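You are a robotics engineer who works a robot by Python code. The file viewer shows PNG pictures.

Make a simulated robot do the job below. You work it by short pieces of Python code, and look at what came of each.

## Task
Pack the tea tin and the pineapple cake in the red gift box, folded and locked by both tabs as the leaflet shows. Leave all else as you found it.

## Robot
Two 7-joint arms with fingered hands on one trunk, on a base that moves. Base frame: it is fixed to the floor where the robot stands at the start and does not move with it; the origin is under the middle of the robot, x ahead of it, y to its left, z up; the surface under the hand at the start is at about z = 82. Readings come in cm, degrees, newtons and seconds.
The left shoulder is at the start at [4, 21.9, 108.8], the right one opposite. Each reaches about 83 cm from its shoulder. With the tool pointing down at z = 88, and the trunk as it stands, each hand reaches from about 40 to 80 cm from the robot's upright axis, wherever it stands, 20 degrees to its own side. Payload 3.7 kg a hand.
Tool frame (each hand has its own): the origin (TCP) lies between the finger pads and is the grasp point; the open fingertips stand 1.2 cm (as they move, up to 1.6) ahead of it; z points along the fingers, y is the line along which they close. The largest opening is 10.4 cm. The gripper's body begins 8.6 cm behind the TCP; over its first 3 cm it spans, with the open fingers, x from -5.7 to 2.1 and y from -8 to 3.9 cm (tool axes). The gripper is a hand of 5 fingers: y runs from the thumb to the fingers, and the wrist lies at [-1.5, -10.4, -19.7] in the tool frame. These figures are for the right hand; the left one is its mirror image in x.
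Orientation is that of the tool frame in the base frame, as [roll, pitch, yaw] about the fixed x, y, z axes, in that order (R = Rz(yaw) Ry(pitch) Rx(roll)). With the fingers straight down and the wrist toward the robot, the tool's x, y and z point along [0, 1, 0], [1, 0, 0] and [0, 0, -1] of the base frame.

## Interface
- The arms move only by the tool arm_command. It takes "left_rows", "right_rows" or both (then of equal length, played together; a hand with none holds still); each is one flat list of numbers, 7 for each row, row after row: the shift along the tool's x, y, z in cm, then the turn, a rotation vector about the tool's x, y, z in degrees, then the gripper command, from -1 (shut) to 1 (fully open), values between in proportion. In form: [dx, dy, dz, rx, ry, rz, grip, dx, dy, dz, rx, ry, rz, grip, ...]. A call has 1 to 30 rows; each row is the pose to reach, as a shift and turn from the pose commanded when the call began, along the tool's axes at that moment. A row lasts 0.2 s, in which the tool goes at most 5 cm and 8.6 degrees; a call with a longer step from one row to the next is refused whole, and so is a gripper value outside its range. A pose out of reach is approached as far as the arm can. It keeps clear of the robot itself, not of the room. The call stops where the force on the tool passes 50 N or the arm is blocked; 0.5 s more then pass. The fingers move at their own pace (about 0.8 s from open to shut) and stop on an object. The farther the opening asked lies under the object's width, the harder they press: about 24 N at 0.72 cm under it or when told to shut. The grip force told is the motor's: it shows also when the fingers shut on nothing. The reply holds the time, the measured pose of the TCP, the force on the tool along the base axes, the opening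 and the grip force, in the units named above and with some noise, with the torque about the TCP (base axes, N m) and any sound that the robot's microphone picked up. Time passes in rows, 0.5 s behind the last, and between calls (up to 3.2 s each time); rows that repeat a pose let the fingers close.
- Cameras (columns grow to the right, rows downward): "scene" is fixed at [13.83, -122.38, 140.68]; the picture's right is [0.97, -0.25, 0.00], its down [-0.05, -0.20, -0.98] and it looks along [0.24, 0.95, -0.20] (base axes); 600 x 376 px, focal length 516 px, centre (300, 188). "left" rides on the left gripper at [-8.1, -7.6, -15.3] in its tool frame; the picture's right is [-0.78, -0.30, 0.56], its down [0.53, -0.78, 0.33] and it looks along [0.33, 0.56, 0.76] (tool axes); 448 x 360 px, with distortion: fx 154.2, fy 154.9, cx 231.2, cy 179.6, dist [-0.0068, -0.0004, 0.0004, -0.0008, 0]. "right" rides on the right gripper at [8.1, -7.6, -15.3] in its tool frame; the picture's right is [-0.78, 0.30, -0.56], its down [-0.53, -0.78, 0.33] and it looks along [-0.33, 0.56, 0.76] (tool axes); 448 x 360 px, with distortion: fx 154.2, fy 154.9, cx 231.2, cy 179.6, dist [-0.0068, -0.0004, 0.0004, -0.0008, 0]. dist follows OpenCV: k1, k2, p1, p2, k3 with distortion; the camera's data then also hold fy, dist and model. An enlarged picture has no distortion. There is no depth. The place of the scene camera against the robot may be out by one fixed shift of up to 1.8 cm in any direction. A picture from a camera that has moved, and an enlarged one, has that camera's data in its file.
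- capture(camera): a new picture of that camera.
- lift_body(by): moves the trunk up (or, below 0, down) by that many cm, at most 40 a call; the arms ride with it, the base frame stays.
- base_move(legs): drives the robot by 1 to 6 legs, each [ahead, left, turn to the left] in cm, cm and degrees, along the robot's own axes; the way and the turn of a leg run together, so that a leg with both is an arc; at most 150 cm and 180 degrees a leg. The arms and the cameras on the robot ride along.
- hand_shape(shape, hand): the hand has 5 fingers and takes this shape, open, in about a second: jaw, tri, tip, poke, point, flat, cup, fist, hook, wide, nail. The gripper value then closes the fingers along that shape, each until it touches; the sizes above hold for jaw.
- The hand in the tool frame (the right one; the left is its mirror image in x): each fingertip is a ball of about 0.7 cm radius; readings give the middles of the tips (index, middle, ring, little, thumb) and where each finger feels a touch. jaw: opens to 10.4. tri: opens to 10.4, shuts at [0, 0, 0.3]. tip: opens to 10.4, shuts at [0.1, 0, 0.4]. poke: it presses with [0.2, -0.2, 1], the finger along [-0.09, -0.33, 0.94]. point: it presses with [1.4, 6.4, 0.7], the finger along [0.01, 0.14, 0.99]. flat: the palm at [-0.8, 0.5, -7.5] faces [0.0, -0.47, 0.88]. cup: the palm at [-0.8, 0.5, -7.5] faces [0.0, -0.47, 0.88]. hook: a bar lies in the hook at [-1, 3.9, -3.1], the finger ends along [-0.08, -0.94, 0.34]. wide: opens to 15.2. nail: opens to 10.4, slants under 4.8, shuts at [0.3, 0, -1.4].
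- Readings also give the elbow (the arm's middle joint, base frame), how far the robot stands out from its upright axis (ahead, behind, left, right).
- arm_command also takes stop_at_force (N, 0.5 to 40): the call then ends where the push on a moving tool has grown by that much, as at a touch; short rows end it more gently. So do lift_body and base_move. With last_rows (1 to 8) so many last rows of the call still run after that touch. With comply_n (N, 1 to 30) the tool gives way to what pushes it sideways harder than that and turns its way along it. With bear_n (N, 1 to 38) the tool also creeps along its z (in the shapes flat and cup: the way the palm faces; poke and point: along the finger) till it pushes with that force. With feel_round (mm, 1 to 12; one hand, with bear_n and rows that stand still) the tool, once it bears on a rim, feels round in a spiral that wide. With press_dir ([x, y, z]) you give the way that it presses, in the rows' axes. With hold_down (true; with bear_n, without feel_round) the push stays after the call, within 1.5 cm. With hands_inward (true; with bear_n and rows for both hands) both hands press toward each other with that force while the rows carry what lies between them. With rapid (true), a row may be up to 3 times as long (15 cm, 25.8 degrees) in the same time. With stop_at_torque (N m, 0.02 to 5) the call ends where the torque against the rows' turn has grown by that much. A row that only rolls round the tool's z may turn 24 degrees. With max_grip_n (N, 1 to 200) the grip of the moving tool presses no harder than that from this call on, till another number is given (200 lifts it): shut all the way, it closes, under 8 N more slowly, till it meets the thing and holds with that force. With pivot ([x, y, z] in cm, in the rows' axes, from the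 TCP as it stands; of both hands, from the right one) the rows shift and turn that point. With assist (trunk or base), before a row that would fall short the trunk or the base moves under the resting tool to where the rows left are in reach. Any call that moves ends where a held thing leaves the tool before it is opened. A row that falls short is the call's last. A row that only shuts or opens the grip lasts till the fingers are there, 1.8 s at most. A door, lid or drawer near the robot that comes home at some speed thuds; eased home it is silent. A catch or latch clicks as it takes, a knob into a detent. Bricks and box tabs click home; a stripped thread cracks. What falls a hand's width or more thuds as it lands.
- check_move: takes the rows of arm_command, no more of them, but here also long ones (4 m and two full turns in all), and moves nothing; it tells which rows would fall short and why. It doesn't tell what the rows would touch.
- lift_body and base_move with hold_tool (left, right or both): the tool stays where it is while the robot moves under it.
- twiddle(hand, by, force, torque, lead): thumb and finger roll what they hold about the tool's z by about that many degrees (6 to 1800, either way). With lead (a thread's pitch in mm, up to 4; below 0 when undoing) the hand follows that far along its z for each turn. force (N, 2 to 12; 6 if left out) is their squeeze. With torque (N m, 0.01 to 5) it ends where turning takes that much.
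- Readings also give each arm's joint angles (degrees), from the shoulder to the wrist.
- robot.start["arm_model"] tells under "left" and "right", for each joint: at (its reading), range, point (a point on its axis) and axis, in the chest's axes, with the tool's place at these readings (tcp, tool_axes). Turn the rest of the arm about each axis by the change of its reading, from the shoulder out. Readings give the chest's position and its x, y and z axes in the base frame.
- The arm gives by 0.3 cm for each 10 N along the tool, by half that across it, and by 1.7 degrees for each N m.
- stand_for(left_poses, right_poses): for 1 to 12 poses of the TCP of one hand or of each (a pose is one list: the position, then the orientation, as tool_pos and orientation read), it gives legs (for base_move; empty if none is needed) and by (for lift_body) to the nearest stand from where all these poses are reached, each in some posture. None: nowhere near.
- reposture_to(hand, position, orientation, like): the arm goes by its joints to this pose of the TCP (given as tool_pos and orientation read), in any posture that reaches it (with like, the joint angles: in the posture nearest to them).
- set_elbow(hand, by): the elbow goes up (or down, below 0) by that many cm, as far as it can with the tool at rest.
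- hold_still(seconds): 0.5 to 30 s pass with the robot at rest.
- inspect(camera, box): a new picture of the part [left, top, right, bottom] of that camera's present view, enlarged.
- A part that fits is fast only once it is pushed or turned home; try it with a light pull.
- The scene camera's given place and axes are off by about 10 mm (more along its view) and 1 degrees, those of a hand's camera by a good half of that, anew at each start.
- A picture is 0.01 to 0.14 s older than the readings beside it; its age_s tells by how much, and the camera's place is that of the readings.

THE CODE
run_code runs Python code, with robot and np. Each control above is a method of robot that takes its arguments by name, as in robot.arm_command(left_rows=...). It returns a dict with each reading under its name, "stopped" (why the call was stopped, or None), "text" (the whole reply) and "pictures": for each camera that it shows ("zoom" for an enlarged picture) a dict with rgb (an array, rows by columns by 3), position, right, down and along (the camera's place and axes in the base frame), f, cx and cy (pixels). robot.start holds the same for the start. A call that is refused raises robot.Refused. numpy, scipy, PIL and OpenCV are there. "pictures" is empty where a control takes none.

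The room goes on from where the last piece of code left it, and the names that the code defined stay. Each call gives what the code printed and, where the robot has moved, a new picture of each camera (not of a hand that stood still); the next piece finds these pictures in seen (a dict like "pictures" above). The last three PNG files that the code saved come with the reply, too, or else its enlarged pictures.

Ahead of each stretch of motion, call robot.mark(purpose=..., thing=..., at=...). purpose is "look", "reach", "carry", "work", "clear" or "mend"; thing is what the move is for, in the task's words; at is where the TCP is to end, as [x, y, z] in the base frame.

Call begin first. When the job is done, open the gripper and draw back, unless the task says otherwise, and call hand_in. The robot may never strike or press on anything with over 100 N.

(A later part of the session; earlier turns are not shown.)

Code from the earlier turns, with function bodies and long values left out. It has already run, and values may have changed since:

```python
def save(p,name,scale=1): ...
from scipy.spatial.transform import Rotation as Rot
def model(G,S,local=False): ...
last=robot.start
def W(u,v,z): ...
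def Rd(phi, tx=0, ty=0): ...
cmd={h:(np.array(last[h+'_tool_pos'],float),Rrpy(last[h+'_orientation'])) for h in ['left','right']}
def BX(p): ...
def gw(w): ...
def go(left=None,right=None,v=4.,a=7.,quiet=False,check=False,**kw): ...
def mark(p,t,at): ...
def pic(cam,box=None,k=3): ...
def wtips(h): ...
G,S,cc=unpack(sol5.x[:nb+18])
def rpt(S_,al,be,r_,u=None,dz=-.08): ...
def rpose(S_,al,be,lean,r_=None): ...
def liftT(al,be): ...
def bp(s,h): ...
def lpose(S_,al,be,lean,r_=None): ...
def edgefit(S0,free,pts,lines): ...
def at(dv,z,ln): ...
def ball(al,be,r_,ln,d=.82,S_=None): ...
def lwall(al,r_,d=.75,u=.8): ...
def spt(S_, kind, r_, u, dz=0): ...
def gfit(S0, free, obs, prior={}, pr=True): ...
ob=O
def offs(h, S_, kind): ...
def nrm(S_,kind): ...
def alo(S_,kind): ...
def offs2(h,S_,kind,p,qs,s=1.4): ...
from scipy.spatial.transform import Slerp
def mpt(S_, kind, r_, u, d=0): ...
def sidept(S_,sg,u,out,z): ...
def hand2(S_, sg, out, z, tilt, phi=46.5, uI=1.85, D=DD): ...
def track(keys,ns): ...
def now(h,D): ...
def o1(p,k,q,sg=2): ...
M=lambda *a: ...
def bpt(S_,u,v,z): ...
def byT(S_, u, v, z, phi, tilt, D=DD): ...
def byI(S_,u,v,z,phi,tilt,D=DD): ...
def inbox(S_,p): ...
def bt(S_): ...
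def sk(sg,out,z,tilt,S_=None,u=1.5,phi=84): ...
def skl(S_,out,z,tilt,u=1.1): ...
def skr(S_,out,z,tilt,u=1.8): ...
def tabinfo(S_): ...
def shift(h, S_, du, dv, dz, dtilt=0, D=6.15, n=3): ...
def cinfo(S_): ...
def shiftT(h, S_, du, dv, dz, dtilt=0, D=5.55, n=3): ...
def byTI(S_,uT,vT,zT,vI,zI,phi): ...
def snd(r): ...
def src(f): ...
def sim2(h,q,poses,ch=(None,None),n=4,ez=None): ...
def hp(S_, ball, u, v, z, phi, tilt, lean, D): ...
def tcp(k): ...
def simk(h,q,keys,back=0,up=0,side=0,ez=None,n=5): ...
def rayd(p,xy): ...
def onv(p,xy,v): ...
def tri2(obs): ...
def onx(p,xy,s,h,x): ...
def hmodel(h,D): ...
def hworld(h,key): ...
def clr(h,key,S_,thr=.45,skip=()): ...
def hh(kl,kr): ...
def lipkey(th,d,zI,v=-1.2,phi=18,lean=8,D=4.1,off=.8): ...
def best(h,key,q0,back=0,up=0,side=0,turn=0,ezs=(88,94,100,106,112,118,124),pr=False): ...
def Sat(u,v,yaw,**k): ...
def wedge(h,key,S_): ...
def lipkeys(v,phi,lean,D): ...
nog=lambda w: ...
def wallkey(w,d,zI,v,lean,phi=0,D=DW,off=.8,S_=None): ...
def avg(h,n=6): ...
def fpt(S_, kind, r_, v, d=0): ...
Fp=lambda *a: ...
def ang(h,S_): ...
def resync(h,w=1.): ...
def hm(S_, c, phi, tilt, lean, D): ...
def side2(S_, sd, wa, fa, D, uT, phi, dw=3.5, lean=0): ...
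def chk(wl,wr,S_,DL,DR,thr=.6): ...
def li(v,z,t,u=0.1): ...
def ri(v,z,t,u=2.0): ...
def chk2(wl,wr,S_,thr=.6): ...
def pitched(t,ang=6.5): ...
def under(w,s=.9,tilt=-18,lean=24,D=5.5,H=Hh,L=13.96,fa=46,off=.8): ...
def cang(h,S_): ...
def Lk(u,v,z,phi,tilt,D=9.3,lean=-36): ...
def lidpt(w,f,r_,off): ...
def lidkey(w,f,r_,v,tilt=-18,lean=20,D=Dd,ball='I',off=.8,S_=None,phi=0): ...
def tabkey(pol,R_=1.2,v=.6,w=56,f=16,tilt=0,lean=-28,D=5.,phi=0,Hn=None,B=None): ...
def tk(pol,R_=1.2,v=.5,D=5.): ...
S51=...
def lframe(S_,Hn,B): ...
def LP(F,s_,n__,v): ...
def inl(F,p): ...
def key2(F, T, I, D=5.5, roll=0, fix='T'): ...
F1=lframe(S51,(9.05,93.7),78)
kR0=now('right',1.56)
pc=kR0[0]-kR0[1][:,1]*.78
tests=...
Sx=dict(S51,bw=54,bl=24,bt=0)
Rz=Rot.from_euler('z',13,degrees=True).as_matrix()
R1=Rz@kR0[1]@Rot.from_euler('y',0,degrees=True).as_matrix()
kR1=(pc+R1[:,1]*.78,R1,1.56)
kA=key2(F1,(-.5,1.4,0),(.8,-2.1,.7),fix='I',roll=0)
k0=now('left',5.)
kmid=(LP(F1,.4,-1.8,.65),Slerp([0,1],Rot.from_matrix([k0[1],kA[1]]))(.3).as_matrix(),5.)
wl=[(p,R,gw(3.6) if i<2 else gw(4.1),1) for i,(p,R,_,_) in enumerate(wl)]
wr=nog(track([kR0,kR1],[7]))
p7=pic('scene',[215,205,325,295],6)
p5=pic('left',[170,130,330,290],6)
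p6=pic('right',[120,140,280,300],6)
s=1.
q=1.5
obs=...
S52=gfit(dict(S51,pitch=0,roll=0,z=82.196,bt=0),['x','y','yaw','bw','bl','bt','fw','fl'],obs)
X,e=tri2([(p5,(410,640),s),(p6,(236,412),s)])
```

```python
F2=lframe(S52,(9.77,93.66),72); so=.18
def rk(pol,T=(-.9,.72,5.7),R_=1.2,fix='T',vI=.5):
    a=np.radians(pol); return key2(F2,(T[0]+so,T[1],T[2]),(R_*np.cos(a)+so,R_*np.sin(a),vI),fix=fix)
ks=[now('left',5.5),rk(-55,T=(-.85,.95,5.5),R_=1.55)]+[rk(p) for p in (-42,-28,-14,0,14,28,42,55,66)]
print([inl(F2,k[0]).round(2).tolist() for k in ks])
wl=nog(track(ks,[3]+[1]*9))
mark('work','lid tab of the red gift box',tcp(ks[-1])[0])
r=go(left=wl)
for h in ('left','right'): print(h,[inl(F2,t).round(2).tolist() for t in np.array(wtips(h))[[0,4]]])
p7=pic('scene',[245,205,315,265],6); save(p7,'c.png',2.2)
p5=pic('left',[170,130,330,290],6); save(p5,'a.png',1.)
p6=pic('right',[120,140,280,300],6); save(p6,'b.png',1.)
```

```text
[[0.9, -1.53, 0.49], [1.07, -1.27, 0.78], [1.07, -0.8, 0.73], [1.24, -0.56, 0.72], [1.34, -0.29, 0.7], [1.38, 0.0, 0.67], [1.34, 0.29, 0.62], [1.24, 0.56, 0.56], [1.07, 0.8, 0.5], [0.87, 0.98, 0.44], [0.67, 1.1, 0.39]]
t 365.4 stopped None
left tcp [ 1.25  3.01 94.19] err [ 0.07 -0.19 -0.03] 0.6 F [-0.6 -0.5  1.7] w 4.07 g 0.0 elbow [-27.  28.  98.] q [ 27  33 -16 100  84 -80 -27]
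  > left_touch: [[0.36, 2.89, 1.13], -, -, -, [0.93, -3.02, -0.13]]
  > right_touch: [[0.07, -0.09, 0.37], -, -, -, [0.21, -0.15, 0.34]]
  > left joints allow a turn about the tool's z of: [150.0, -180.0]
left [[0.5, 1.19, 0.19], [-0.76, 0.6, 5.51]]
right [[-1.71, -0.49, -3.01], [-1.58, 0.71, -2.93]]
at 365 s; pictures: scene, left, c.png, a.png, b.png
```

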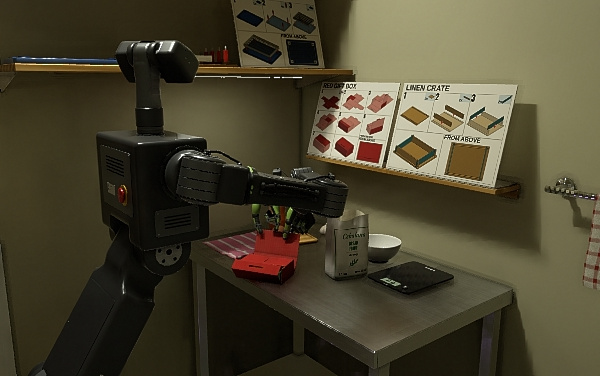

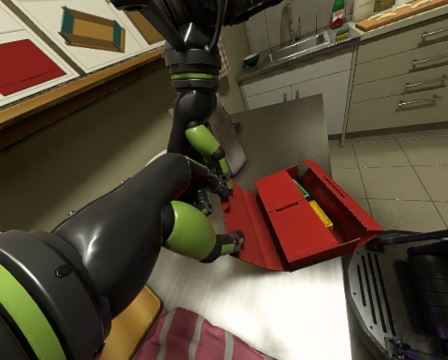

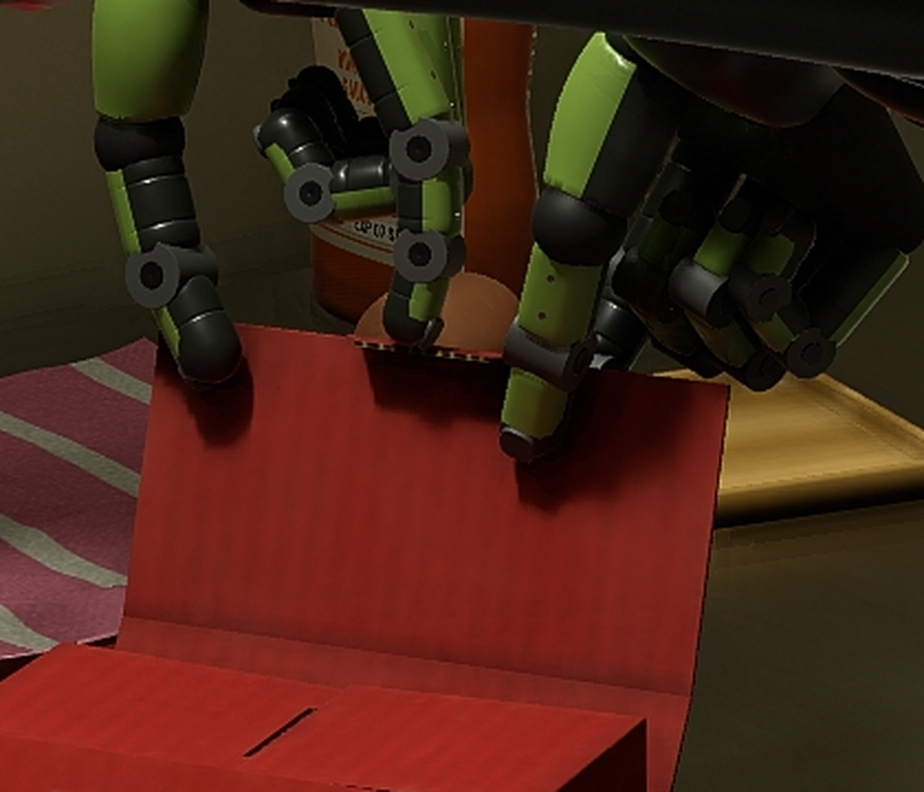

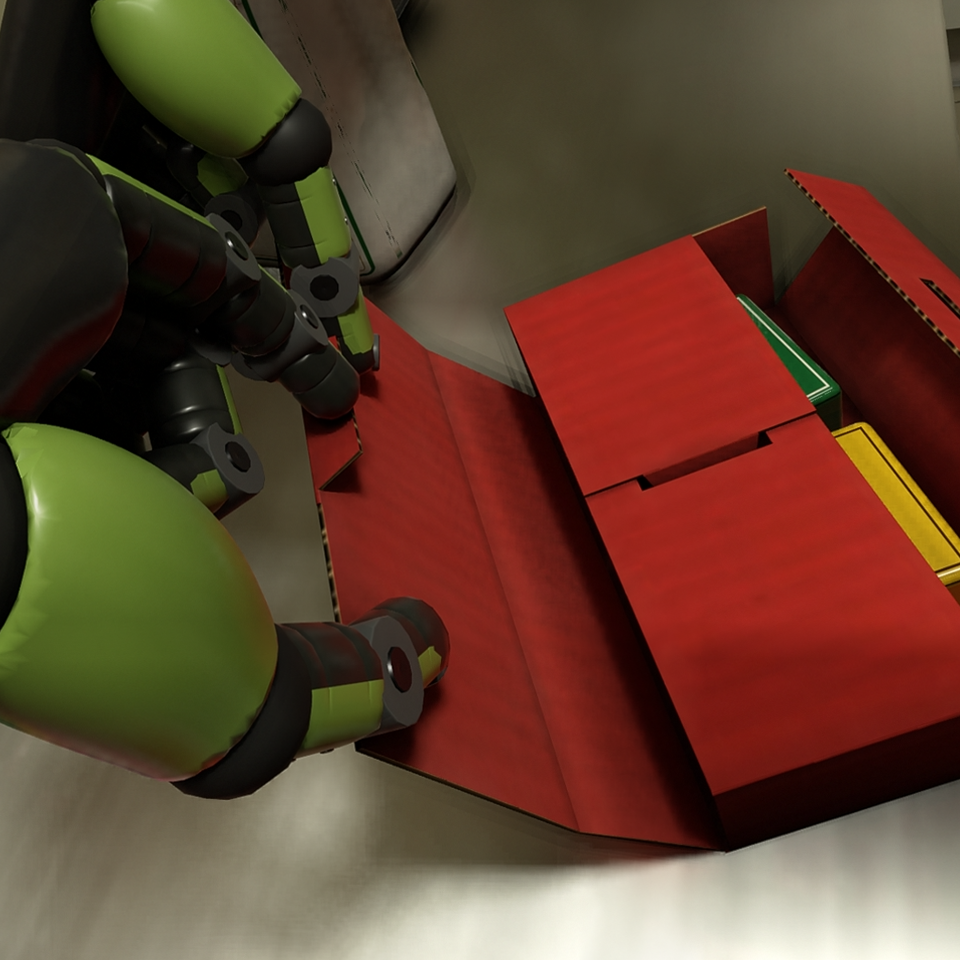

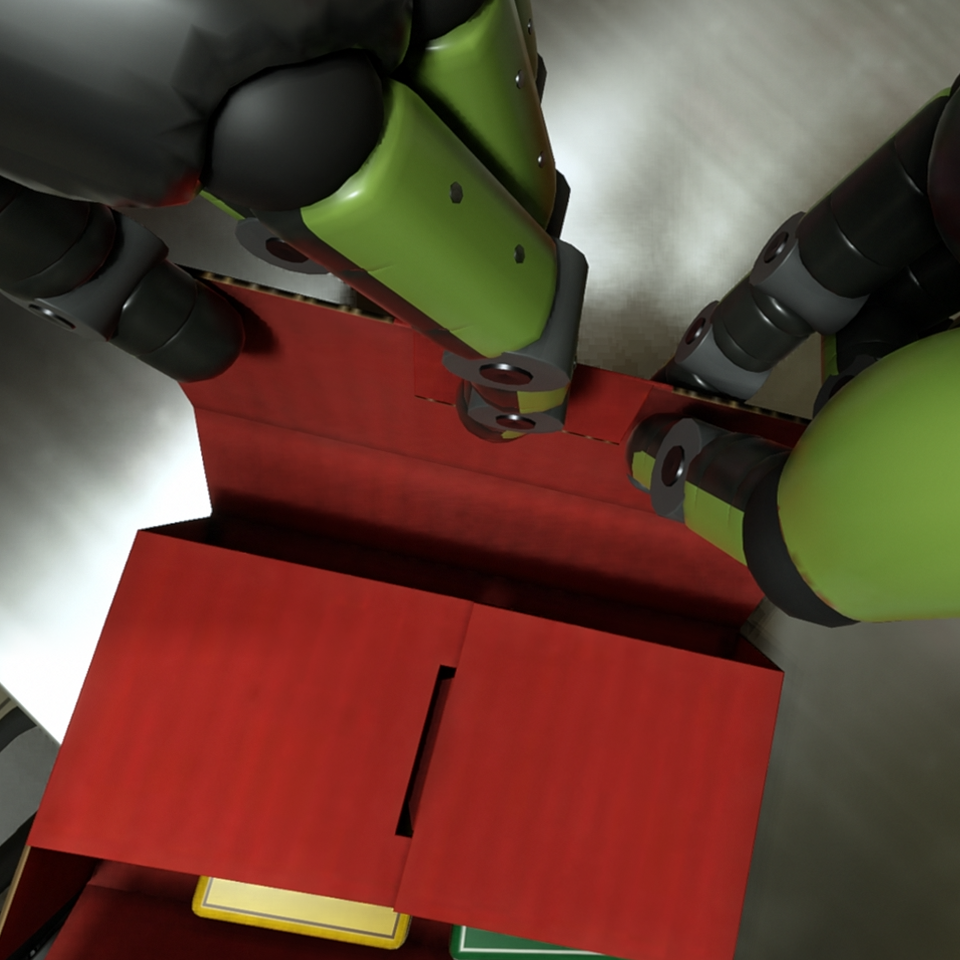

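```python
for nm,a5,a6 in [('tipL',(360,452),(415,397)),('baseL',(321,488),(413,332))]:
    X,e=tri2([(p5,a5,1),(p6,a6,1)]); print(nm,inl(F2,X).round(2),e)
s=1.; q=2.2
obs=[ob(p5,'RWB',(504,309),s),ob(p5,'LWB',(714,794),s),ob(p5,'BWR',(429,350),s),ob(p5,'BWL',(579,831),s),ob(p5,'LidL',(357,750),s),ob(p5,'BTtL',(360,452),s),ob(p5,'BTbL',(321,488),s),ob(p5,'FBL',(724,851),s),ob(p5,'RWF',(765,208),s),
 ob(p6,'RWB',(783,672),s),ob(p6,'LWB',(138,531),s),ob(p6,'BTtL',(415,397),s),ob(p6,'BTtR',(618,443),s),ob(p6,'BTbR',(646,392),s),ob(p6,'FBL',(211,515),s),ob(p6,'BWL',(194,406),s),
 ob(p7,'LidR',(728,387),q),ob(p7,'RWB',(646,718),q),ob(p7,'BWR',(691,696),q),ob(p7,'BWL',(124,616),q),ob(p7,'BTtL',(354,343),q),ob(p7,'LWB',(76,644),q)]
S53=gfit(dict(S52,bt=100),['x','y','yaw','bw','bl','bt'],obs)
for k in ['BTtL','BTtR','BTbL','BTbR','LidL','LidR']: print(k,inl(F2,model(G,S53)[k]).round(2))
X,e=tri2([(p5,(326,385),1),(p6,(497,400),1)]); print('L idx ball',inl(F2,X).round(2),e)
X,e=tri2([(p5,(405,642),1),(p6,(195,333),1)]); print('L thumb ball',inl(F2,X).round(2),e)
print([l for l in last['text'].split('\n') if 'fingertips' in l or 'ft_' in l])
```

```text
tipL [-0.2   0.91  1.85] [0.05, 0.05]
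baseL [-0.07 -0.18  2.18] [0.03, 0.03]
x=39.97 y=26.43 yaw=53.26 bw=55.97 bl=16.25 bt=100.61 | centre [-4.88 -3.82 82.2 ] turn 29.8 [0.6, 0.2, 0.2, -0.1, -4.8, -2.7, -4.0, -1.6, 0.6, -6.0, 1.1, -3.4, -2.9, -2.7, 4.0, -2.8, 1.1, -1.1, -5.3, -2.4, -2.4, -1.5, -0.6, -1.2, -1.0, 0.0, 3.3, -4.8, -1.3, 1.0, -1.3, -3.6, 0.8, -0.5, -2.1, 1.7, 0.4, -0.3, -0.4, -1.7, 0.0, 0.9, -5.8, -0.3]
BTtL [-0.1   0.97  1.85]
BTtR [-0.14  1.11 -1.75]
BTbL [ 0.12 -0.17  2.19]
BTbR [ 0.07 -0.01 -2.17]
LidL [ 0.19 -0.37  7.61]
LidR [ 0.01  0.19 -7.59]
L idx ball [0.64 0.99 0.44] [0.06, 0.06]
L thumb ball [-0.76  0.41  5.9 ] [0.02, 0.02]
['left_tool_pos: [42.87, 35.13, 94.19]', 'left_orientation: [163.7, 18.2, 50.7]', 'left_ft_force: [-0.4, -0.7, 1.7]', 'left_ft_torque: [-0.02, -0.06, -0.02]', 'left_width: 4.07', 'left_gripper_force: 0.0', 'left_shape: tip', 'left_fingertips: [[-0.04, 2.72, 0.47], [0.81, -0.4, -4.65], [2.49, -0.74, -5.55], [3.59, -0.83, -6.26], [0.13, -2.77, 0.31]]', 'left_touch: [[0.36, 2.89, 1.13], -, -, -, [0.93, -3.02, -0.13]]', 'left_joint angles: [26.9, 32.9, -15.7, 100.0, 84.0, -79.5, -26.8]', 'left_elbow: [7.32, 47.15, 97.73]', 'right_ft_force: [0.5, 0.0, -0.2]', 'right_ft_torque: [0.02, 0.0, 0.0]', 'right_fingertips: [[0.17, 0.46, 0.42], [-0.78, -0.23, -5.83], [-2.49, -0.43, -6.51], [-3.66, -0.64, -7.1], [0.09, -0.73, 0.26]]']
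at 365 s; pictures: none, as the robot has not moved
```

```python
Hc=np.array([.1,-.12])
def rk2(pol,T,R_=1.2,roll=0):
    a=np.radians(pol); return key2(F2,(T[0],T[1],0),(Hc[0]+R_*np.cos(a),Hc[1]+R_*np.sin(a),.45),fix='I',roll=roll)
ks=[now('left',5.5),rk2(60,(.3,.85)),rk2(58,(1.3,.6)),rk2(58,(1.45,-.5)),rk2(58,(1.15,-1.45)),rk2(60,(.2,-1.55)),rk2(63,(-.6,-1.4)),rk2(70,(-.7,-1.05),roll=2)]
ks+=[rk2(p,(-.7,-.98),R_=rr,roll=5) for p,rr in ((82,1.2),(94,1.19),(105,1.18),(115,1.17))]
Sx=dict(S53)
for k in ks: print(inl(F2,k[0]).round(2),inl(F2,k[0]-k[1][:,1]*5.5).round(2),clr('left',k,Sx,.5),hh(k,kR1))
ns=[max(1,int(np.ceil(np.degrees(Rot.from_matrix(a[1].T@b[1]).magnitude())/7.5))) for a,b in zip(ks[:-1],ks[1:])]; print(ns)
wl=nog(track(ks,ns)); go(left=wl,check=True)
```

```text
[0.67 1.1  0.39] [-0.72  0.72  5.7 ] Lid:thb0=0.10 BT:idx0=0.02 idx0-thb0 2.5
[0.7  0.92 0.45] [0.3  0.85 5.93] Lid:thb0=0.41 Lid:idx0=0.43 BT:idx0=0.01 idx0-thb0 2.6
[0.74 0.9  0.45] [1.3  0.6  5.91] Lid:idx0=0.43 BT:idx0=0.04 idx1-thb2 2.3
[0.74 0.9  0.45] [ 1.45 -0.5   5.72] Lid:idx0=0.43 BT:idx0=0.04 idx1-thb2 2.1
[0.74 0.9  0.45] [ 1.15 -1.45  5.41] Lid:idx0=0.43 BT:idx0=0.04 idx1-thb2 2.4
[0.7  0.92 0.45] [ 0.2  -1.55  5.34] Lid:idx0=0.44 Lid:thb0=0.44 BT:idx0=0.01 idx0-thb0 2.6
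[0.64 0.95 0.45] [-0.6  -1.4   5.26] Lid:thb0=0.29 Lid:idx0=0.44 BT:idx0=-0.03 idx0-thb0 2.6
[0.51 1.01 0.45] [-0.7  -1.05  5.4 ] Lid:thb0=-0.07 Lid:idx0=0.44 BT:idx0=-0.16 idx0-thb0 2.5
[0.27 1.07 0.45] [-0.7  -0.98  5.46] Lid:thb0=-0.14 Lid:idx0=0.43 BT:idx0=-0.39 idx0-thb0 2.5
[0.02 1.07 0.45] [-0.7  -0.98  5.5 ] Lid:thb0=-0.14 Lid:idx0=0.42 BT:idx0=-0.63 idx0-thb0 2.4
[-0.21  1.02  0.45] [-0.7  -0.98  5.55] Lid:thb0=-0.15 Lid:idx0=0.37 BT:idx0=-0.69 idx0-thb0 2.3
[-0.39  0.94  0.45] [-0.7  -0.98  5.59] Lid:thb0=-0.15 Lid:idx0=0.29 BT:idx0=-0.79 idx0-thb0 2.2
[2, 2, 2, 2, 2, 2, 1, 1, 1, 1, 1]
17 rows every row is in reach
left fingertips at the last pose, as now bent (base frame): [[44.8, 33.5, 93.4], [44.1, 37.8, 97.7], [45.2, 39.1, 98.0], [46.1, 39.9, 98.5], [41.6, 37.9, 92.6]]
at 365 s; pictures: scene
```

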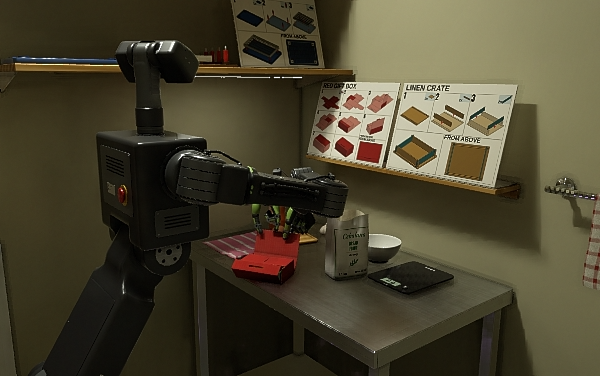

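```python
mark('work','lid tab of the red gift box',tcp(ks[-1])[0])
r=go(left=wl)
for h in ('left','right'): print(h,[inl(F2,t).round(2).tolist() for t in np.array(wtips(h))[[0,4]]])
p7=pic('scene',[245,205,315,265],6); save(p7,'c.png',2.2)
p5=pic('left',[170,130,330,290],6); save(p5,'a.png',1.)
p6=pic('right',[120,140,280,300],6); save(p6,'b.png',1.)
```

```text
t 369.1 stopped None
left tcp [ 1.68  3.41 93.28] err [-0.13 -0.1  -0.17] 0.2 F [ 0.1 -0.2  1. ] w 4.24 g 0.1 elbow [-22.  27. 101.] q [ 38  31 -24  90  86 -90 -42]
  > left_touch: [[0.48, 2.78, 0.84], -, -, -, [-0.62, -2.84, -0.14]]
  > right_touch: [[0.28, -0.06, 0.46], -, -, -, [0.29, -0.19, 0.33]]
  > left joints allow a turn about the tool's z of: [130.0, -200.0]
left [[-0.53, 1.05, 0.38], [-0.97, -1.0, 5.72]]
right [[-1.7, -0.5, -2.77], [-1.6, 0.65, -2.78]]
at 369 s; pictures: scene, left, c.png, a.png, b.png
```

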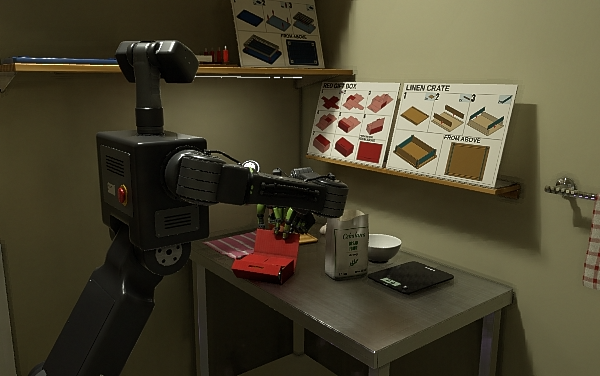

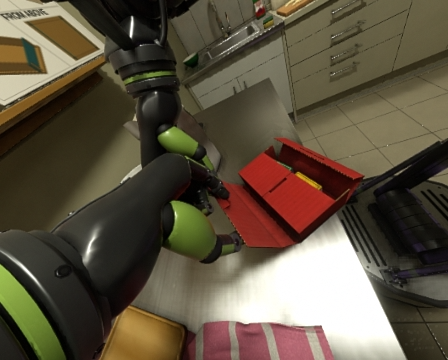

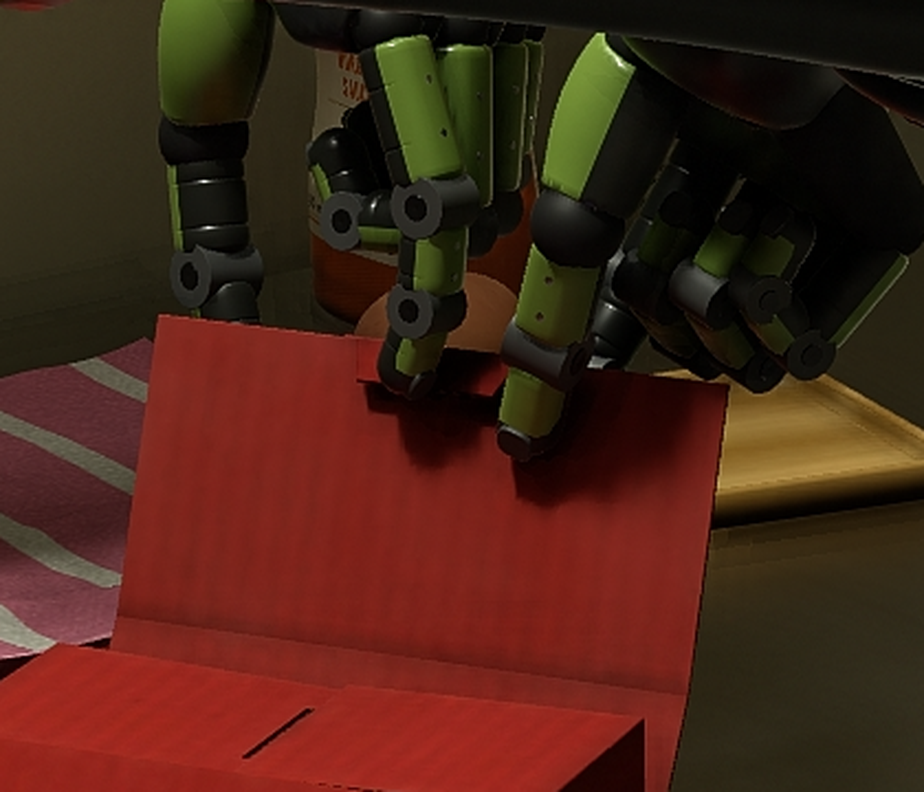

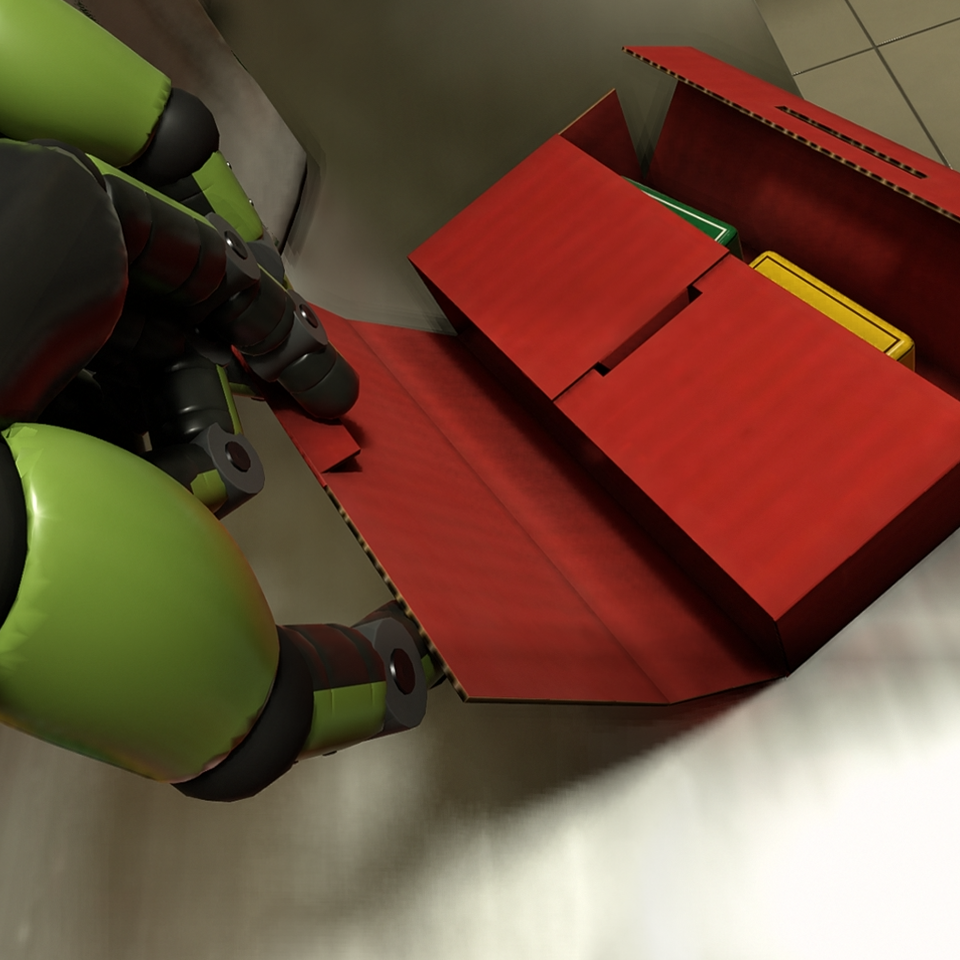

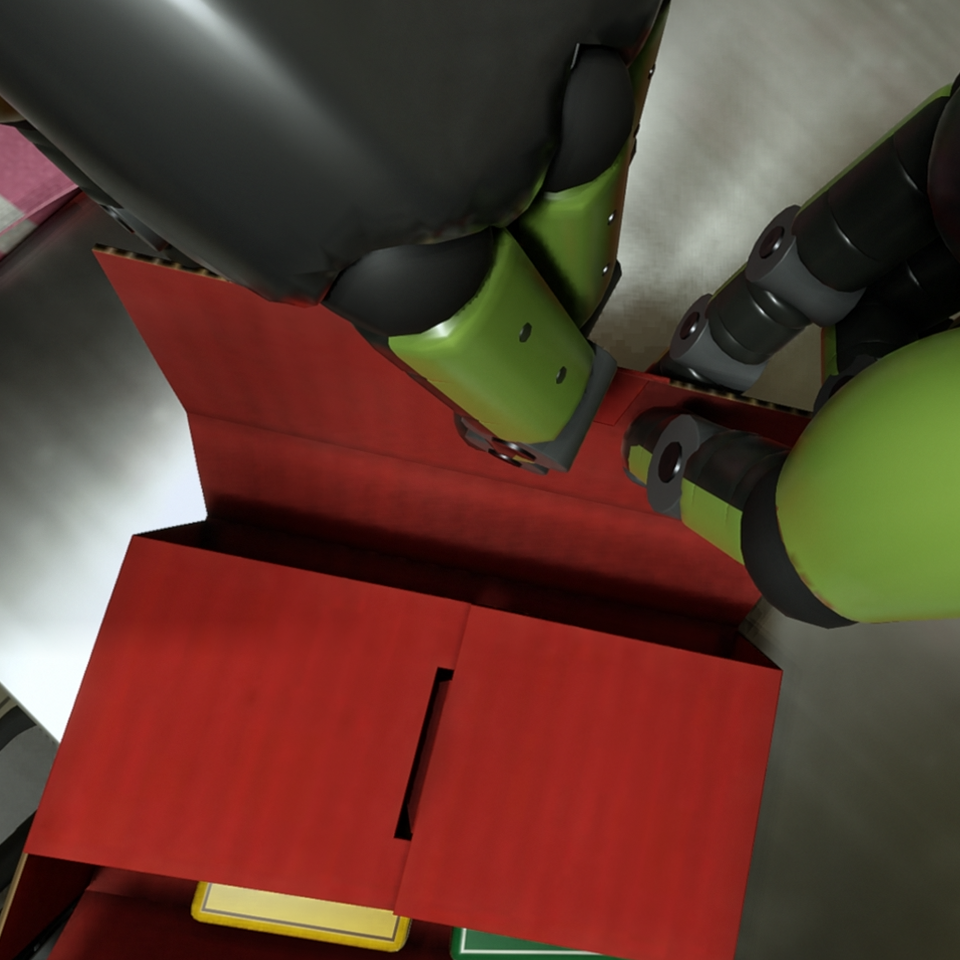

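```python
s=1.; q=2.2
obs=[ob(p5,'RWB',(409,257),s),ob(p5,'LWB',(776,621),s),ob(p5,'BWR',(349,320),s),ob(p5,'BWL',(670,703),s),ob(p5,'LidL',(466,700),s),ob(p5,'BTtL',(361,450),s),ob(p5,'BTbL',(321,473),s),ob(p5,'FBL',(788,676),s),ob(p5,'RWF',(614,90),s),
 ob(p6,'RWB',(781,670),s),ob(p6,'LWB',(133,535),s),ob(p6,'BTtR',(613,425),s),ob(p6,'BTbR',(648,381),s),ob(p6,'FBL',(207,518),s),ob(p6,'BWL',(188,414),s),ob(p6,'LidL',(93,248),s),
 ob(p7,'LidR',(728,386),q),ob(p7,'LidL',(159,314),q),ob(p7,'RWB',(644,716),q),ob(p7,'BWR',(688,695),q),ob(p7,'BWL',(119,616),q),ob(p7,'BTtL',(357,380),q),ob(p7,'LWB',(60,644),q)]
S54=gfit(dict(S53,bt=140),['x','y','yaw','bw','bl','bt'],obs)
for k in ['BTtL','BTtR','BTbL','BTbR','LidL','LidR']: print(k,inl(F2,model(G,S54)[k]).round(2))
for nm,oo in [('tipL',[(p5,(361,450),1),(p7,(357,380),q)]),('baseL',[(p5,(321,473),1),(p7,(358,338),q)]),('tipR',[(p6,(613,425),1),(p7,(491,397),q)])]:
    X,e=tri2(oo); print(nm,inl(F2,X).round(2),e)
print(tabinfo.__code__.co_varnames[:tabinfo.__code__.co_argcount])
```

```text
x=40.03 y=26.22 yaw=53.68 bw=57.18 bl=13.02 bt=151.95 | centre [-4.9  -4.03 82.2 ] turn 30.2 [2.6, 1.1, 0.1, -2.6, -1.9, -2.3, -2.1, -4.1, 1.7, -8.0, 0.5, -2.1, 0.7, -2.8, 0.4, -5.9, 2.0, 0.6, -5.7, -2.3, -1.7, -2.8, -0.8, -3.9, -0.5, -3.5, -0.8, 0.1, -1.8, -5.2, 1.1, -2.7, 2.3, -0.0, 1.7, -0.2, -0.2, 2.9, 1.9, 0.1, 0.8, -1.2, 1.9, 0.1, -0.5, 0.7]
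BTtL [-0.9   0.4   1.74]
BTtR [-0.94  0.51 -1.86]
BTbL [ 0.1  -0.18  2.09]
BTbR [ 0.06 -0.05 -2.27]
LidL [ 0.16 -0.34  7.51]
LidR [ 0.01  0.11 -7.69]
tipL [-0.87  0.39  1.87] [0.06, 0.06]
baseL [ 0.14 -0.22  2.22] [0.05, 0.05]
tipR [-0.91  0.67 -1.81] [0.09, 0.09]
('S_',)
at 369 s; pictures: none, as the robot has not moved
```

```python
print('robot',BX([6.37,4.75,0]).round(1))
def Lw(S_,w,d,vc,D,roll,tilt=0,phi=-90,off=.8):
    t=np.radians(w); C=np.array([-G['a'],82.12])+d*np.array([-np.cos(t),np.sin(t)])+off*np.array([-np.sin(t),-np.cos(t)])
    return hm(S_,(C[0],vc,C[1]),phi,tilt,roll,D)
def Sn(u,v,yaw,**k): c=W(u,v,82.2); return dict(S54,x=c[0],y=c[1],yaw=23.48+yaw,**k)
qL=np.array(last['left_joint angles']); qR=np.array(last['right_joint angles'])
for nm,k in [('start r15',Lw(S54,52,5,0.5,8,15)),('start r25',Lw(S54,52,5,0.5,8,25)),('start r38',Lw(S54,52,4.4,0.5,8,38)),('end30 y30',Lw(Sn(-2,-2.5,30),90,4.3,.5,8,30)),('end30 y15',Lw(Sn(-1.5,-2,15),90,4.3,.5,8,30)),('end40 y15',Lw(Sn(-1.5,-2,15),90,4.3,.5,8,40))]:
    N,P,rr=hworld('left',k); i=[j for j,n in enumerate(N) if n=='cam0'][0]
    print(nm,'cam',BX(P[i]).round(0),best('left',k,qL))
```

```text
robot [-44.3 -10.3   0. ]
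start r15 cam [-26.  -7.  99.] (10, [-8, 1, -30, 134, 5, -88, -35], [-43, 11, 89], [-21, -1, 105])
start r25 cam [-28.  -8.  97.] (9, [-6, 10, -41, 135, -6, -81, -26], [-42, 15, 90], [-24, -2, 104])
start r38 cam [-30.  -9.  93.] (11, [-9, 13, -49, 133, -23, -72, -24], [-44, 17, 90], [-27, -4, 102])
end30 y30 cam [-24.  -6.  96.] (12, [-5, 6, -30, 132, -2, -79, -39], [-41, 13, 89], [-20, 0, 105])
end30 y15 cam [-23.   1.  96.] (12, [-8, -2, -14, 132, 17, -83, -69], [-43, 10, 89], [-18, 5, 105])
end40 y15 cam [-25.   0.  94.] (10, [-15, 1, -18, 134, 12, -70, -72], [-46, 11, 90], [-21, 4, 103])
at 369 s; pictures: none, as the robot has not moved
```

```python
def rk3(I,T,roll=5): return key2(F2,(T[0],T[1],0),(I[0],I[1],.45),fix='I',roll=roll)
k0=now('left',5.5)
ks=[k0,rk3((-.5,.72),(-.7,-.98)),rk3((-.5,.72),(-.7,-.98)),rk3((-.15,1.08),(-.55,-1.05)),rk3((.4,1.15),(-.1,-1.15)),rk3((.95,1.05),(.5,-1.25)),rk3((1.6,1.1),(1.2,-1.25))]
wl=nog(track(ks,[2,3,1,1,1,1]))
mark('work','lid tab of the red gift box',tcp(ks[-1])[0])
r=go(left=wl)
for h in ('left','right'): print(h,[inl(F2,t).round(2).tolist() for t in np.array(wtips(h))[[0,4]]])
p7=pic('scene',[245,205,315,265],6); save(p7,'c.png',2.2)
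p5=pic('left',[170,130,330,290],6); save(p5,'a.png',1.)
p6=pic('right',[120,140,280,300],6); save(p6,'b.png',1.)
```

```text
t 371.5 stopped None
left tcp [ 2.48  3.73 95.18] err [ 0.06 -0.05 -0.1 ] 0.3 F [-0.2  0.6 -0.4] w 4.17 g 0.1 elbow [-20.  26. 101.] q [ 41  30 -24  87  89 -94 -46]
  > right_touch: [[0.32, 0.02, 0.41], -, -, -, [0.31, -0.09, 0.35]]
  > left joints allow a turn about the tool's z of: [120.0, -210.0]
left [[1.39, 1.03, 0.44], [1.15, -1.36, 5.37]]
right [[-1.7, -0.5, -2.78], [-1.61, 0.65, -2.79]]
at 372 s; pictures: scene, left, c.png, a.png, b.png
```

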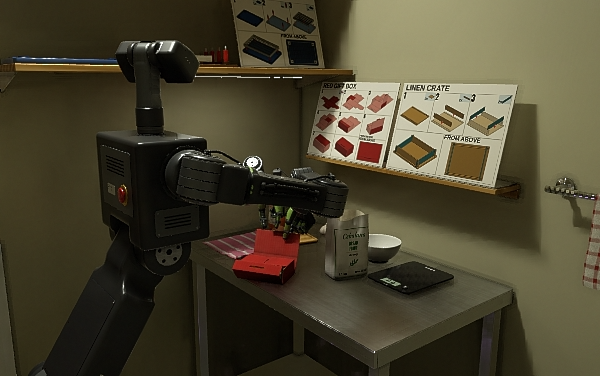

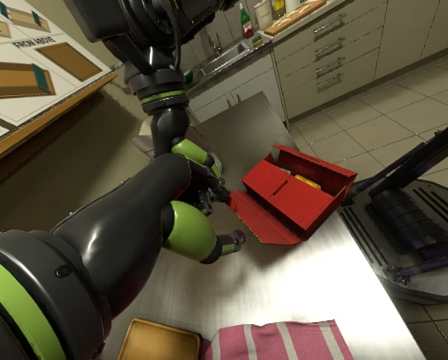

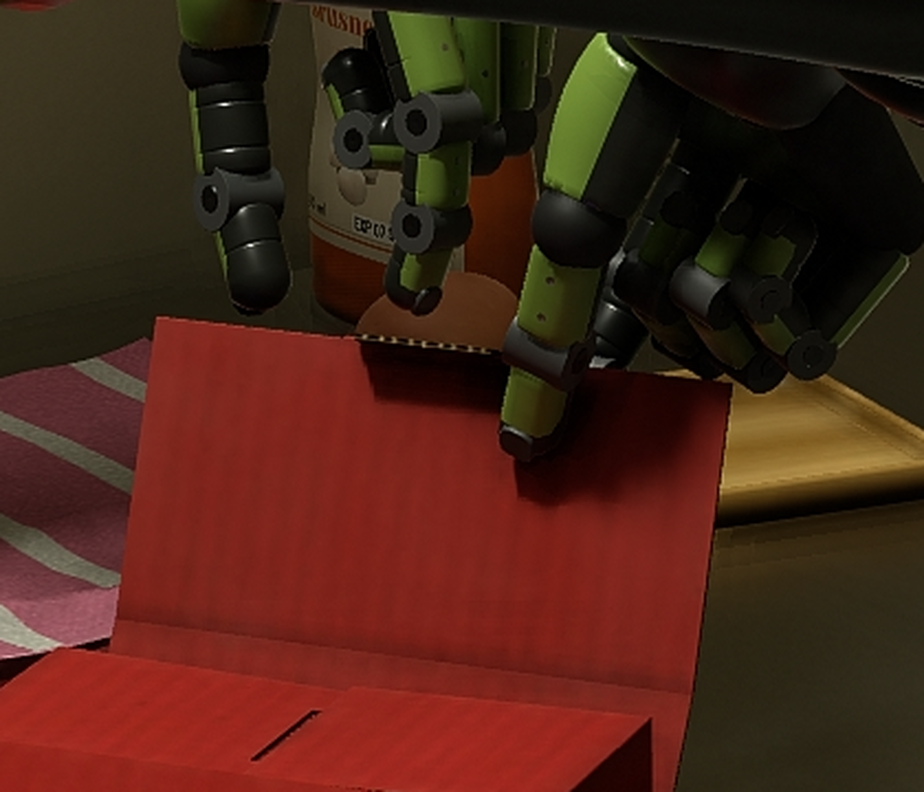

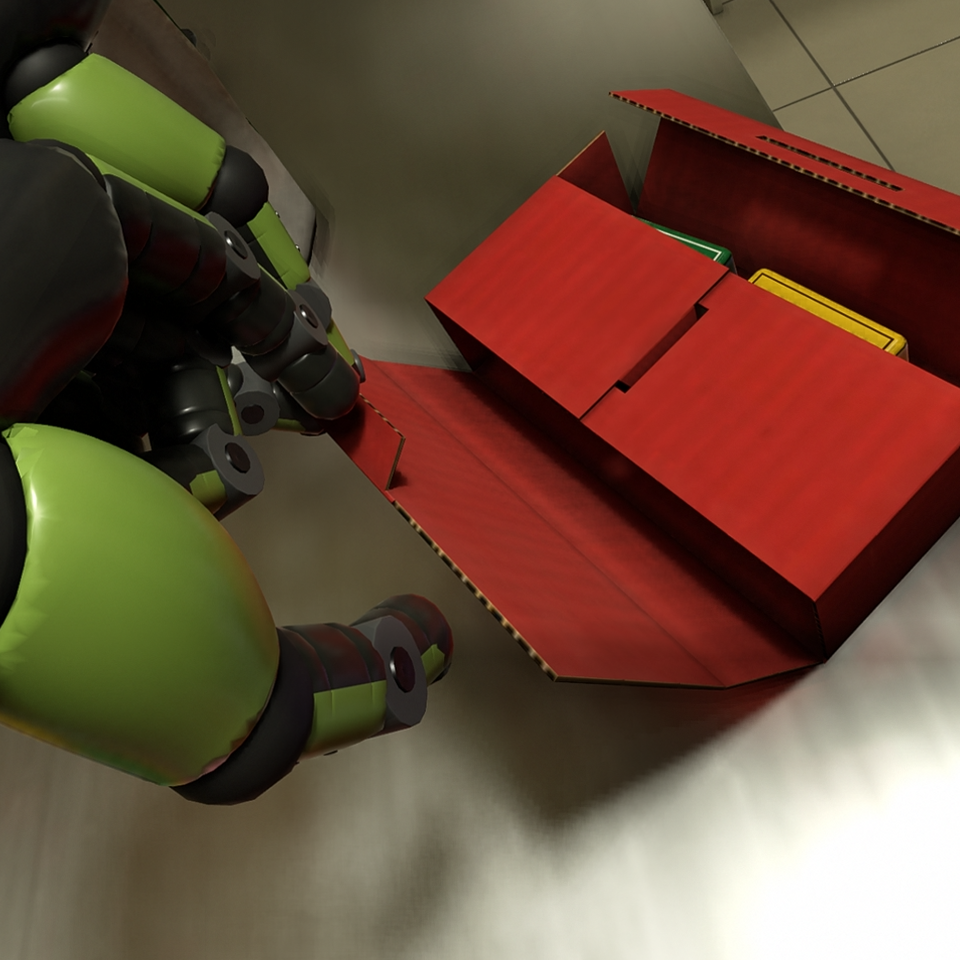

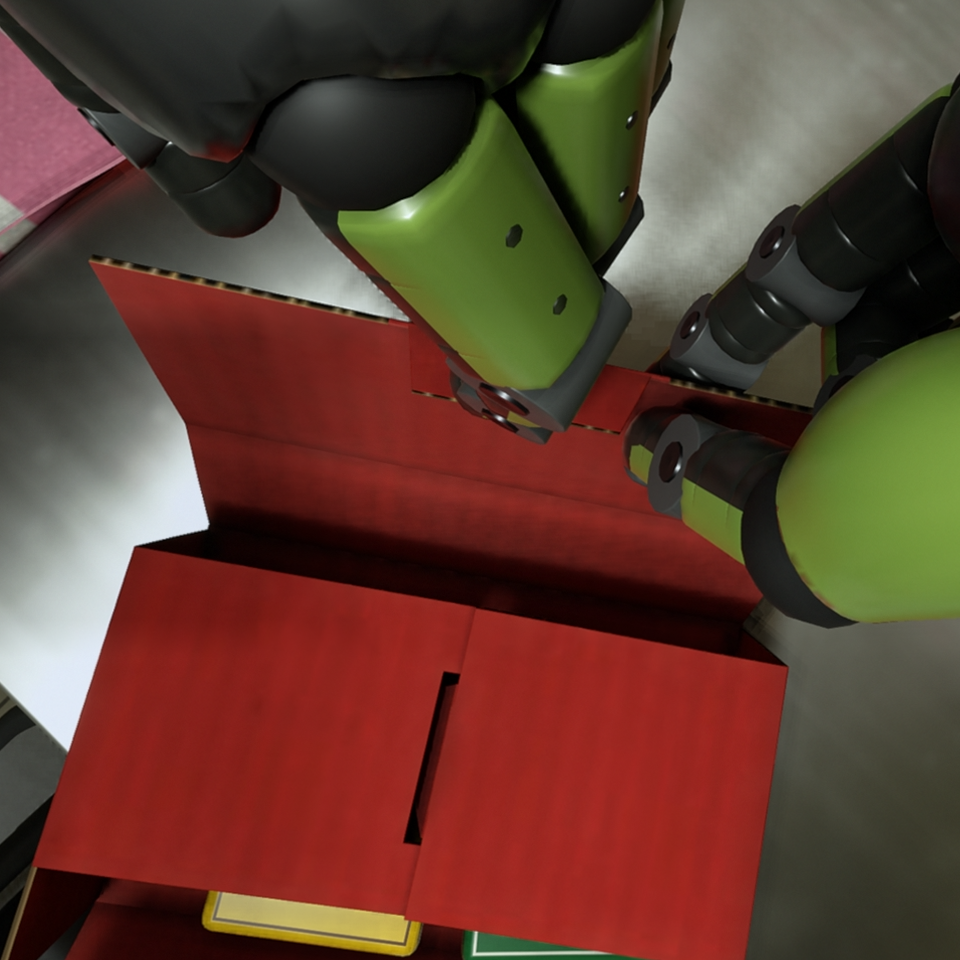

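```python
s=1.; q=2.2
obs=[ob(p5,'RWB',(426,300),s),ob(p5,'LWB',(816,601),s),ob(p5,'BWL',(726,687),s),ob(p5,'LidL',(554,680),s),ob(p5,'BTtL',(404,435),s),ob(p5,'BTbL',(388,490),s),ob(p5,'FBL',(826,661),s),ob(p5,'RWF',(605,131),s),ob(p5,'LipR',(609,93),s),ob(p5,'FWR',(668,89),s),
 ob(p6,'RWB',(788,667),s),ob(p6,'LWB',(134,547),s),ob(p6,'BTtR',(621,433),s),ob(p6,'BTtL',(412,391),s),ob(p6,'BTbR',(648,380),s),ob(p6,'BTbL',(410,326),s),ob(p6,'FBL',(209,527),s),ob(p6,'BWL',(186,423),s),ob(p6,'LidL',(90,259),s),
 ob(p7,'LidR',(732,384),q),ob(p7,'LidL',(157,317),q),ob(p7,'RWB',(651,718),q),ob(p7,'BWR',(693,694),q),ob(p7,'BWL',(117,620),q),ob(p7,'BTtL',(357,336),q),ob(p7,'LWB',(62,648),q)]
S55=gfit(dict(S54,bt=88),['x','y','yaw','bw','bl','bt','fw','fl'],obs)
for nm,oo in [('tipL',[(p5,(404,435),1),(p6,(412,391),1),(p7,(357,336),q)]),('baseL',[(p5,(388,490),1),(p6,(410,326),1)])]:
    X,e=tri2(oo); print(nm,inl(F2,X).round(2),e)
bt(S55); print(cang('left',S55),cang('right',S55))
```

```text
x=40.18 y=26.00 yaw=55.00 bw=56.62 bl=13.78 bt=90.40 fw=50.89 fl=92.56 | centre [-4.85 -4.29 82.2 ] turn 31.5 [1.0, -3.2, -1.8, -4.4, -4.9, -4.2, -0.2, -10.1, 0.2, -3.5, -1.8, -4.9, -1.7, -7.0, 0.0, -2.1, -0.7, -0.1, 0.7, -2.4, -6.8, -2.0, -1.4, -1.9, -3.5, -0.3, -1.5, -0.7, -0.9, -1.9, -2.2, -0.2, -1.2, 1.3, -0.7, -4.6, -0.1, -0.7, 1.9, 0.5, 1.2, -0.1, -0.1, 2.2, 1.9, 0.3, 1.1, -1.1, 0.7, 1.1, -1.0, 0.8]
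tipL [0.1  1.05 1.74] [0.08, 0.09, 0.06]
baseL [-0.21 -0.21  2.05] [0.02, 0.02]
left [[9.3, 0.55, 95.3], [11.45, 5.49, 94.34]]
right [[9.82, -2.67, 91.89], [8.76, -2.69, 92.33]]
[-112.5942944    11.60727393  -12.01765086] [-10.49285338 -18.          20.        ]
at 372 s; pictures: none, as the robot has not moved
```

```python
def Lw2(S_,w,vc=0,D=8.5,roll=25,s_=.6,gap=0,tilt=0):
    t=np.radians(w); E=np.array([-G['a'],82.12])+G['hf']*np.array([-np.cos(t),np.sin(t)])
    a=np.radians(min(roll,90-w)); f=np.array([-np.sin(a),np.cos(a)]); m=np.array([np.cos(a),np.sin(a)])
    C=E-(.85+gap)*m-s_*f
    return hm(S_,(C[0],vc,C[1]),-90,tilt,roll,D)
kl=[now('left',5.5),hm(S55,(8.3,3.2,96.4),-106,8,-6,6.),hm(S55,(0,2.2,95.2),-96,3,10,7.5),hm(S55,(-8.2,.9,90.8),-90,0,23,8.5),hm(S55,(-9.2,.2,86.9),-90,0,25,8.5),Lw2(S55,51,gap=.5)]
wl=track(kl,[2,3,4,2,2])
chk2(wl,[(*cmd['right'],gw(.16),1)],S55,1.)
go(left=wl,check=True)
SB=Sn(-1.9,-2.7,24,bt=87,fl=90)
simk('left',np.array(last['left_joint angles']),kl+[Lw2(SB,72,roll=30),Lw2(SB,90,roll=32)])
```

```text
0 Lid:thb0=0.86 | Lid:idx0=-0.11 Lid:thb0=0.07 Lid:mid1=0.29 Lid:rng1=0.38 BT:thb0=0.53 flour:palm2=0.68 | idx0-thb1 2.7
1  | Lid:idx0=-0.11 Lid:thb0=0.07 Lid:mid1=0.29 Lid:rng1=0.38 BT:thb0=0.53 flour:palm2=0.68 | palm0-cam0 2.6
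2  | Lid:idx0=-0.11 Lid:thb0=0.07 Lid:mid1=0.29 Lid:rng1=0.38 BT:thb0=0.53 flour:palm2=0.68 | palm1-cam0 2.1
3  | Lid:idx0=-0.11 Lid:thb0=0.07 Lid:mid1=0.29 Lid:rng1=0.38 BT:thb0=0.53 flour:palm2=0.68 | palm1-cam0 2.4
4  | Lid:idx0=-0.11 Lid:thb0=0.07 Lid:mid1=0.29 Lid:rng1=0.38 BT:thb0=0.53 flour:palm2=0.68 | palm1-cam0 4.5
5  | Lid:idx0=-0.11 Lid:thb0=0.07 Lid:mid1=0.29 Lid:rng1=0.38 BT:thb0=0.53 flour:palm2=0.68 | lit1-thb2 6.8
6  | Lid:idx0=-0.11 Lid:thb0=0.07 Lid:mid1=0.29 Lid:rng1=0.38 BT:thb0=0.53 flour:palm2=0.68 | lit1-thb2 8.6
7  | Lid:idx0=-0.11 Lid:thb0=0.07 Lid:mid1=0.29 Lid:rng1=0.38 BT:thb0=0.53 flour:palm2=0.68 | lit1-thb2 10.7
8  | Lid:idx0=-0.11 Lid:thb0=0.07 Lid:mid1=0.29 Lid:rng1=0.38 BT:thb0=0.53 flour:palm2=0.68 | lit2-wrist0 12.8
9  | Lid:idx0=-0.11 Lid:thb0=0.07 Lid:mid1=0.29 Lid:rng1=0.38 BT:thb0=0.53 flour:palm2=0.68 | lit1-thb0 13.2
10 FW:idx0=0.89 FW:thb0=0.95 Lip:idx0=0.89 Lip:thb0=0.95 | Lid:idx0=-0.11 Lid:thb0=0.07 Lid:mid1=0.29 Lid:rng1=0.38 BT:thb0=0.53 flour:palm2=0.68 | lit1-thb0 13.8
11 FW:idx0=0.45 FW:thb0=0.46 Lip:idx0=0.45 Lip:thb0=0.46 | Lid:idx0=-0.11 Lid:thb0=0.07 Lid:mid1=0.29 Lid:rng1=0.38 BT:thb0=0.53 flour:palm2=0.68 | lit1-thb0 13.6
12 FW:thb0=0.46 FW:idx0=0.52 Lip:thb0=0.46 Lip:idx0=0.52 | Lid:idx0=-0.11 Lid:thb0=0.07 Lid:mid1=0.29 Lid:rng1=0.38 BT:thb0=0.53 flour:palm2=0.68 | lit1-thb0 13.5
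13 rows every row is in reach
left fingertips at the last pose, as now bent (base frame): [[37.4, 17.4, 84.8], [34.1, 18.0, 89.8], [34.5, 19.1, 91.3], [34.8, 19.8, 92.3], [32.9, 20.5, 84.9]]
0 [ 41.  30. -23.  87.  89. -94. -46.] err 0.0 elbow [-20.  27. 101.] wrist [  6.  19. 112.]
1 [ 37.  34. -23. 103.  82. -89. -33.] err 0.0 elbow [-22.  28. 101.] wrist [  1.  16. 115.]
2 [ 28.  33. -33. 133.  49. -86.  -8.] err 0.0 elbow [-26.  28.  98.] wrist [-13.   7. 115.]
3 [ 21.  22. -59. 141.   6. -96.   3.] err 0.0 elbow [-28.  22.  93.] wrist [-23.  -2. 110.]
4 [ 17.  23. -64. 136.  -3. -88.   4.] err 0.0 elbow [-30.  22.  93.] wrist [-24.  -4. 106.]
5 [ 16.  24. -65. 133.  -3. -84.   5.] err 0.0 elbow [-31.  23.  93.] wrist [-24.  -4. 104.]
6 [ 22.  33. -61. 133.   7. -74.  -3.] err 0.0 elbow [-29.  27.  96.] wrist [-20.   1. 104.]
7 [ 23.  34. -60. 133.   7. -73.  -3.] err 0.0 elbow [-28.  28.  96.] wrist [-20.   1. 104.]
at 372 s; pictures: scene
```

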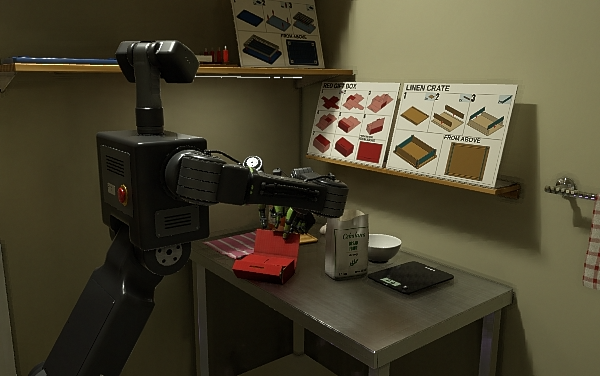

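```python
kl=[now('left',5.5),hm(S55,(8.3,3.7,96.2),-106,9,-6,6.),hm(S55,(0,3.2,94.3),-96,5,10,7.5),hm(S55,(-8.0,1.6,90.0),-90,1,22,8.5),hm(S55,(-9.2,.4,86.8),-90,0,25,8.5),Lw2(S55,51,gap=.5)]
wl=track(kl,[2,4,4,2,2])
mark('reach','front wall of the red gift box',tcp(kl[-1])[0])
r=go(left=wl)
bt(S55)
p7=pic('scene',[205,205,325,300],6); save(p7,'c.png',1.4)
p5=pic('left'); save(p5,'a.png',2.2)
p6=pic('right',[90,160,290,360],4); save(p6,'b.png',1.2)
```

```text
t 374.8 stopped None
left tcp [-12.4   -8.94  85.27] err [-0.07 -0.06  0.  ] 0.5 F [-0.3  0.3 -0.4] w 6.91 g 0.0 elbow [-32.  22.  92.] q [ 14  23 -62 133  -3 -84   1]
  > right_touch: [[0.36, 0.0, 0.44], -, -, -, [0.27, -0.1, 0.33]]
  > left joints allow a turn about the tool's z of: [250.0, -80.0]
left [[-8.7, -4.28, 84.92], [-8.71, 4.28, 84.94]]
right [[9.79, -2.8, 92.07], [8.85, -2.91, 92.54]]
at 375 s; pictures: scene, left, c.png, a.png, b.png
```

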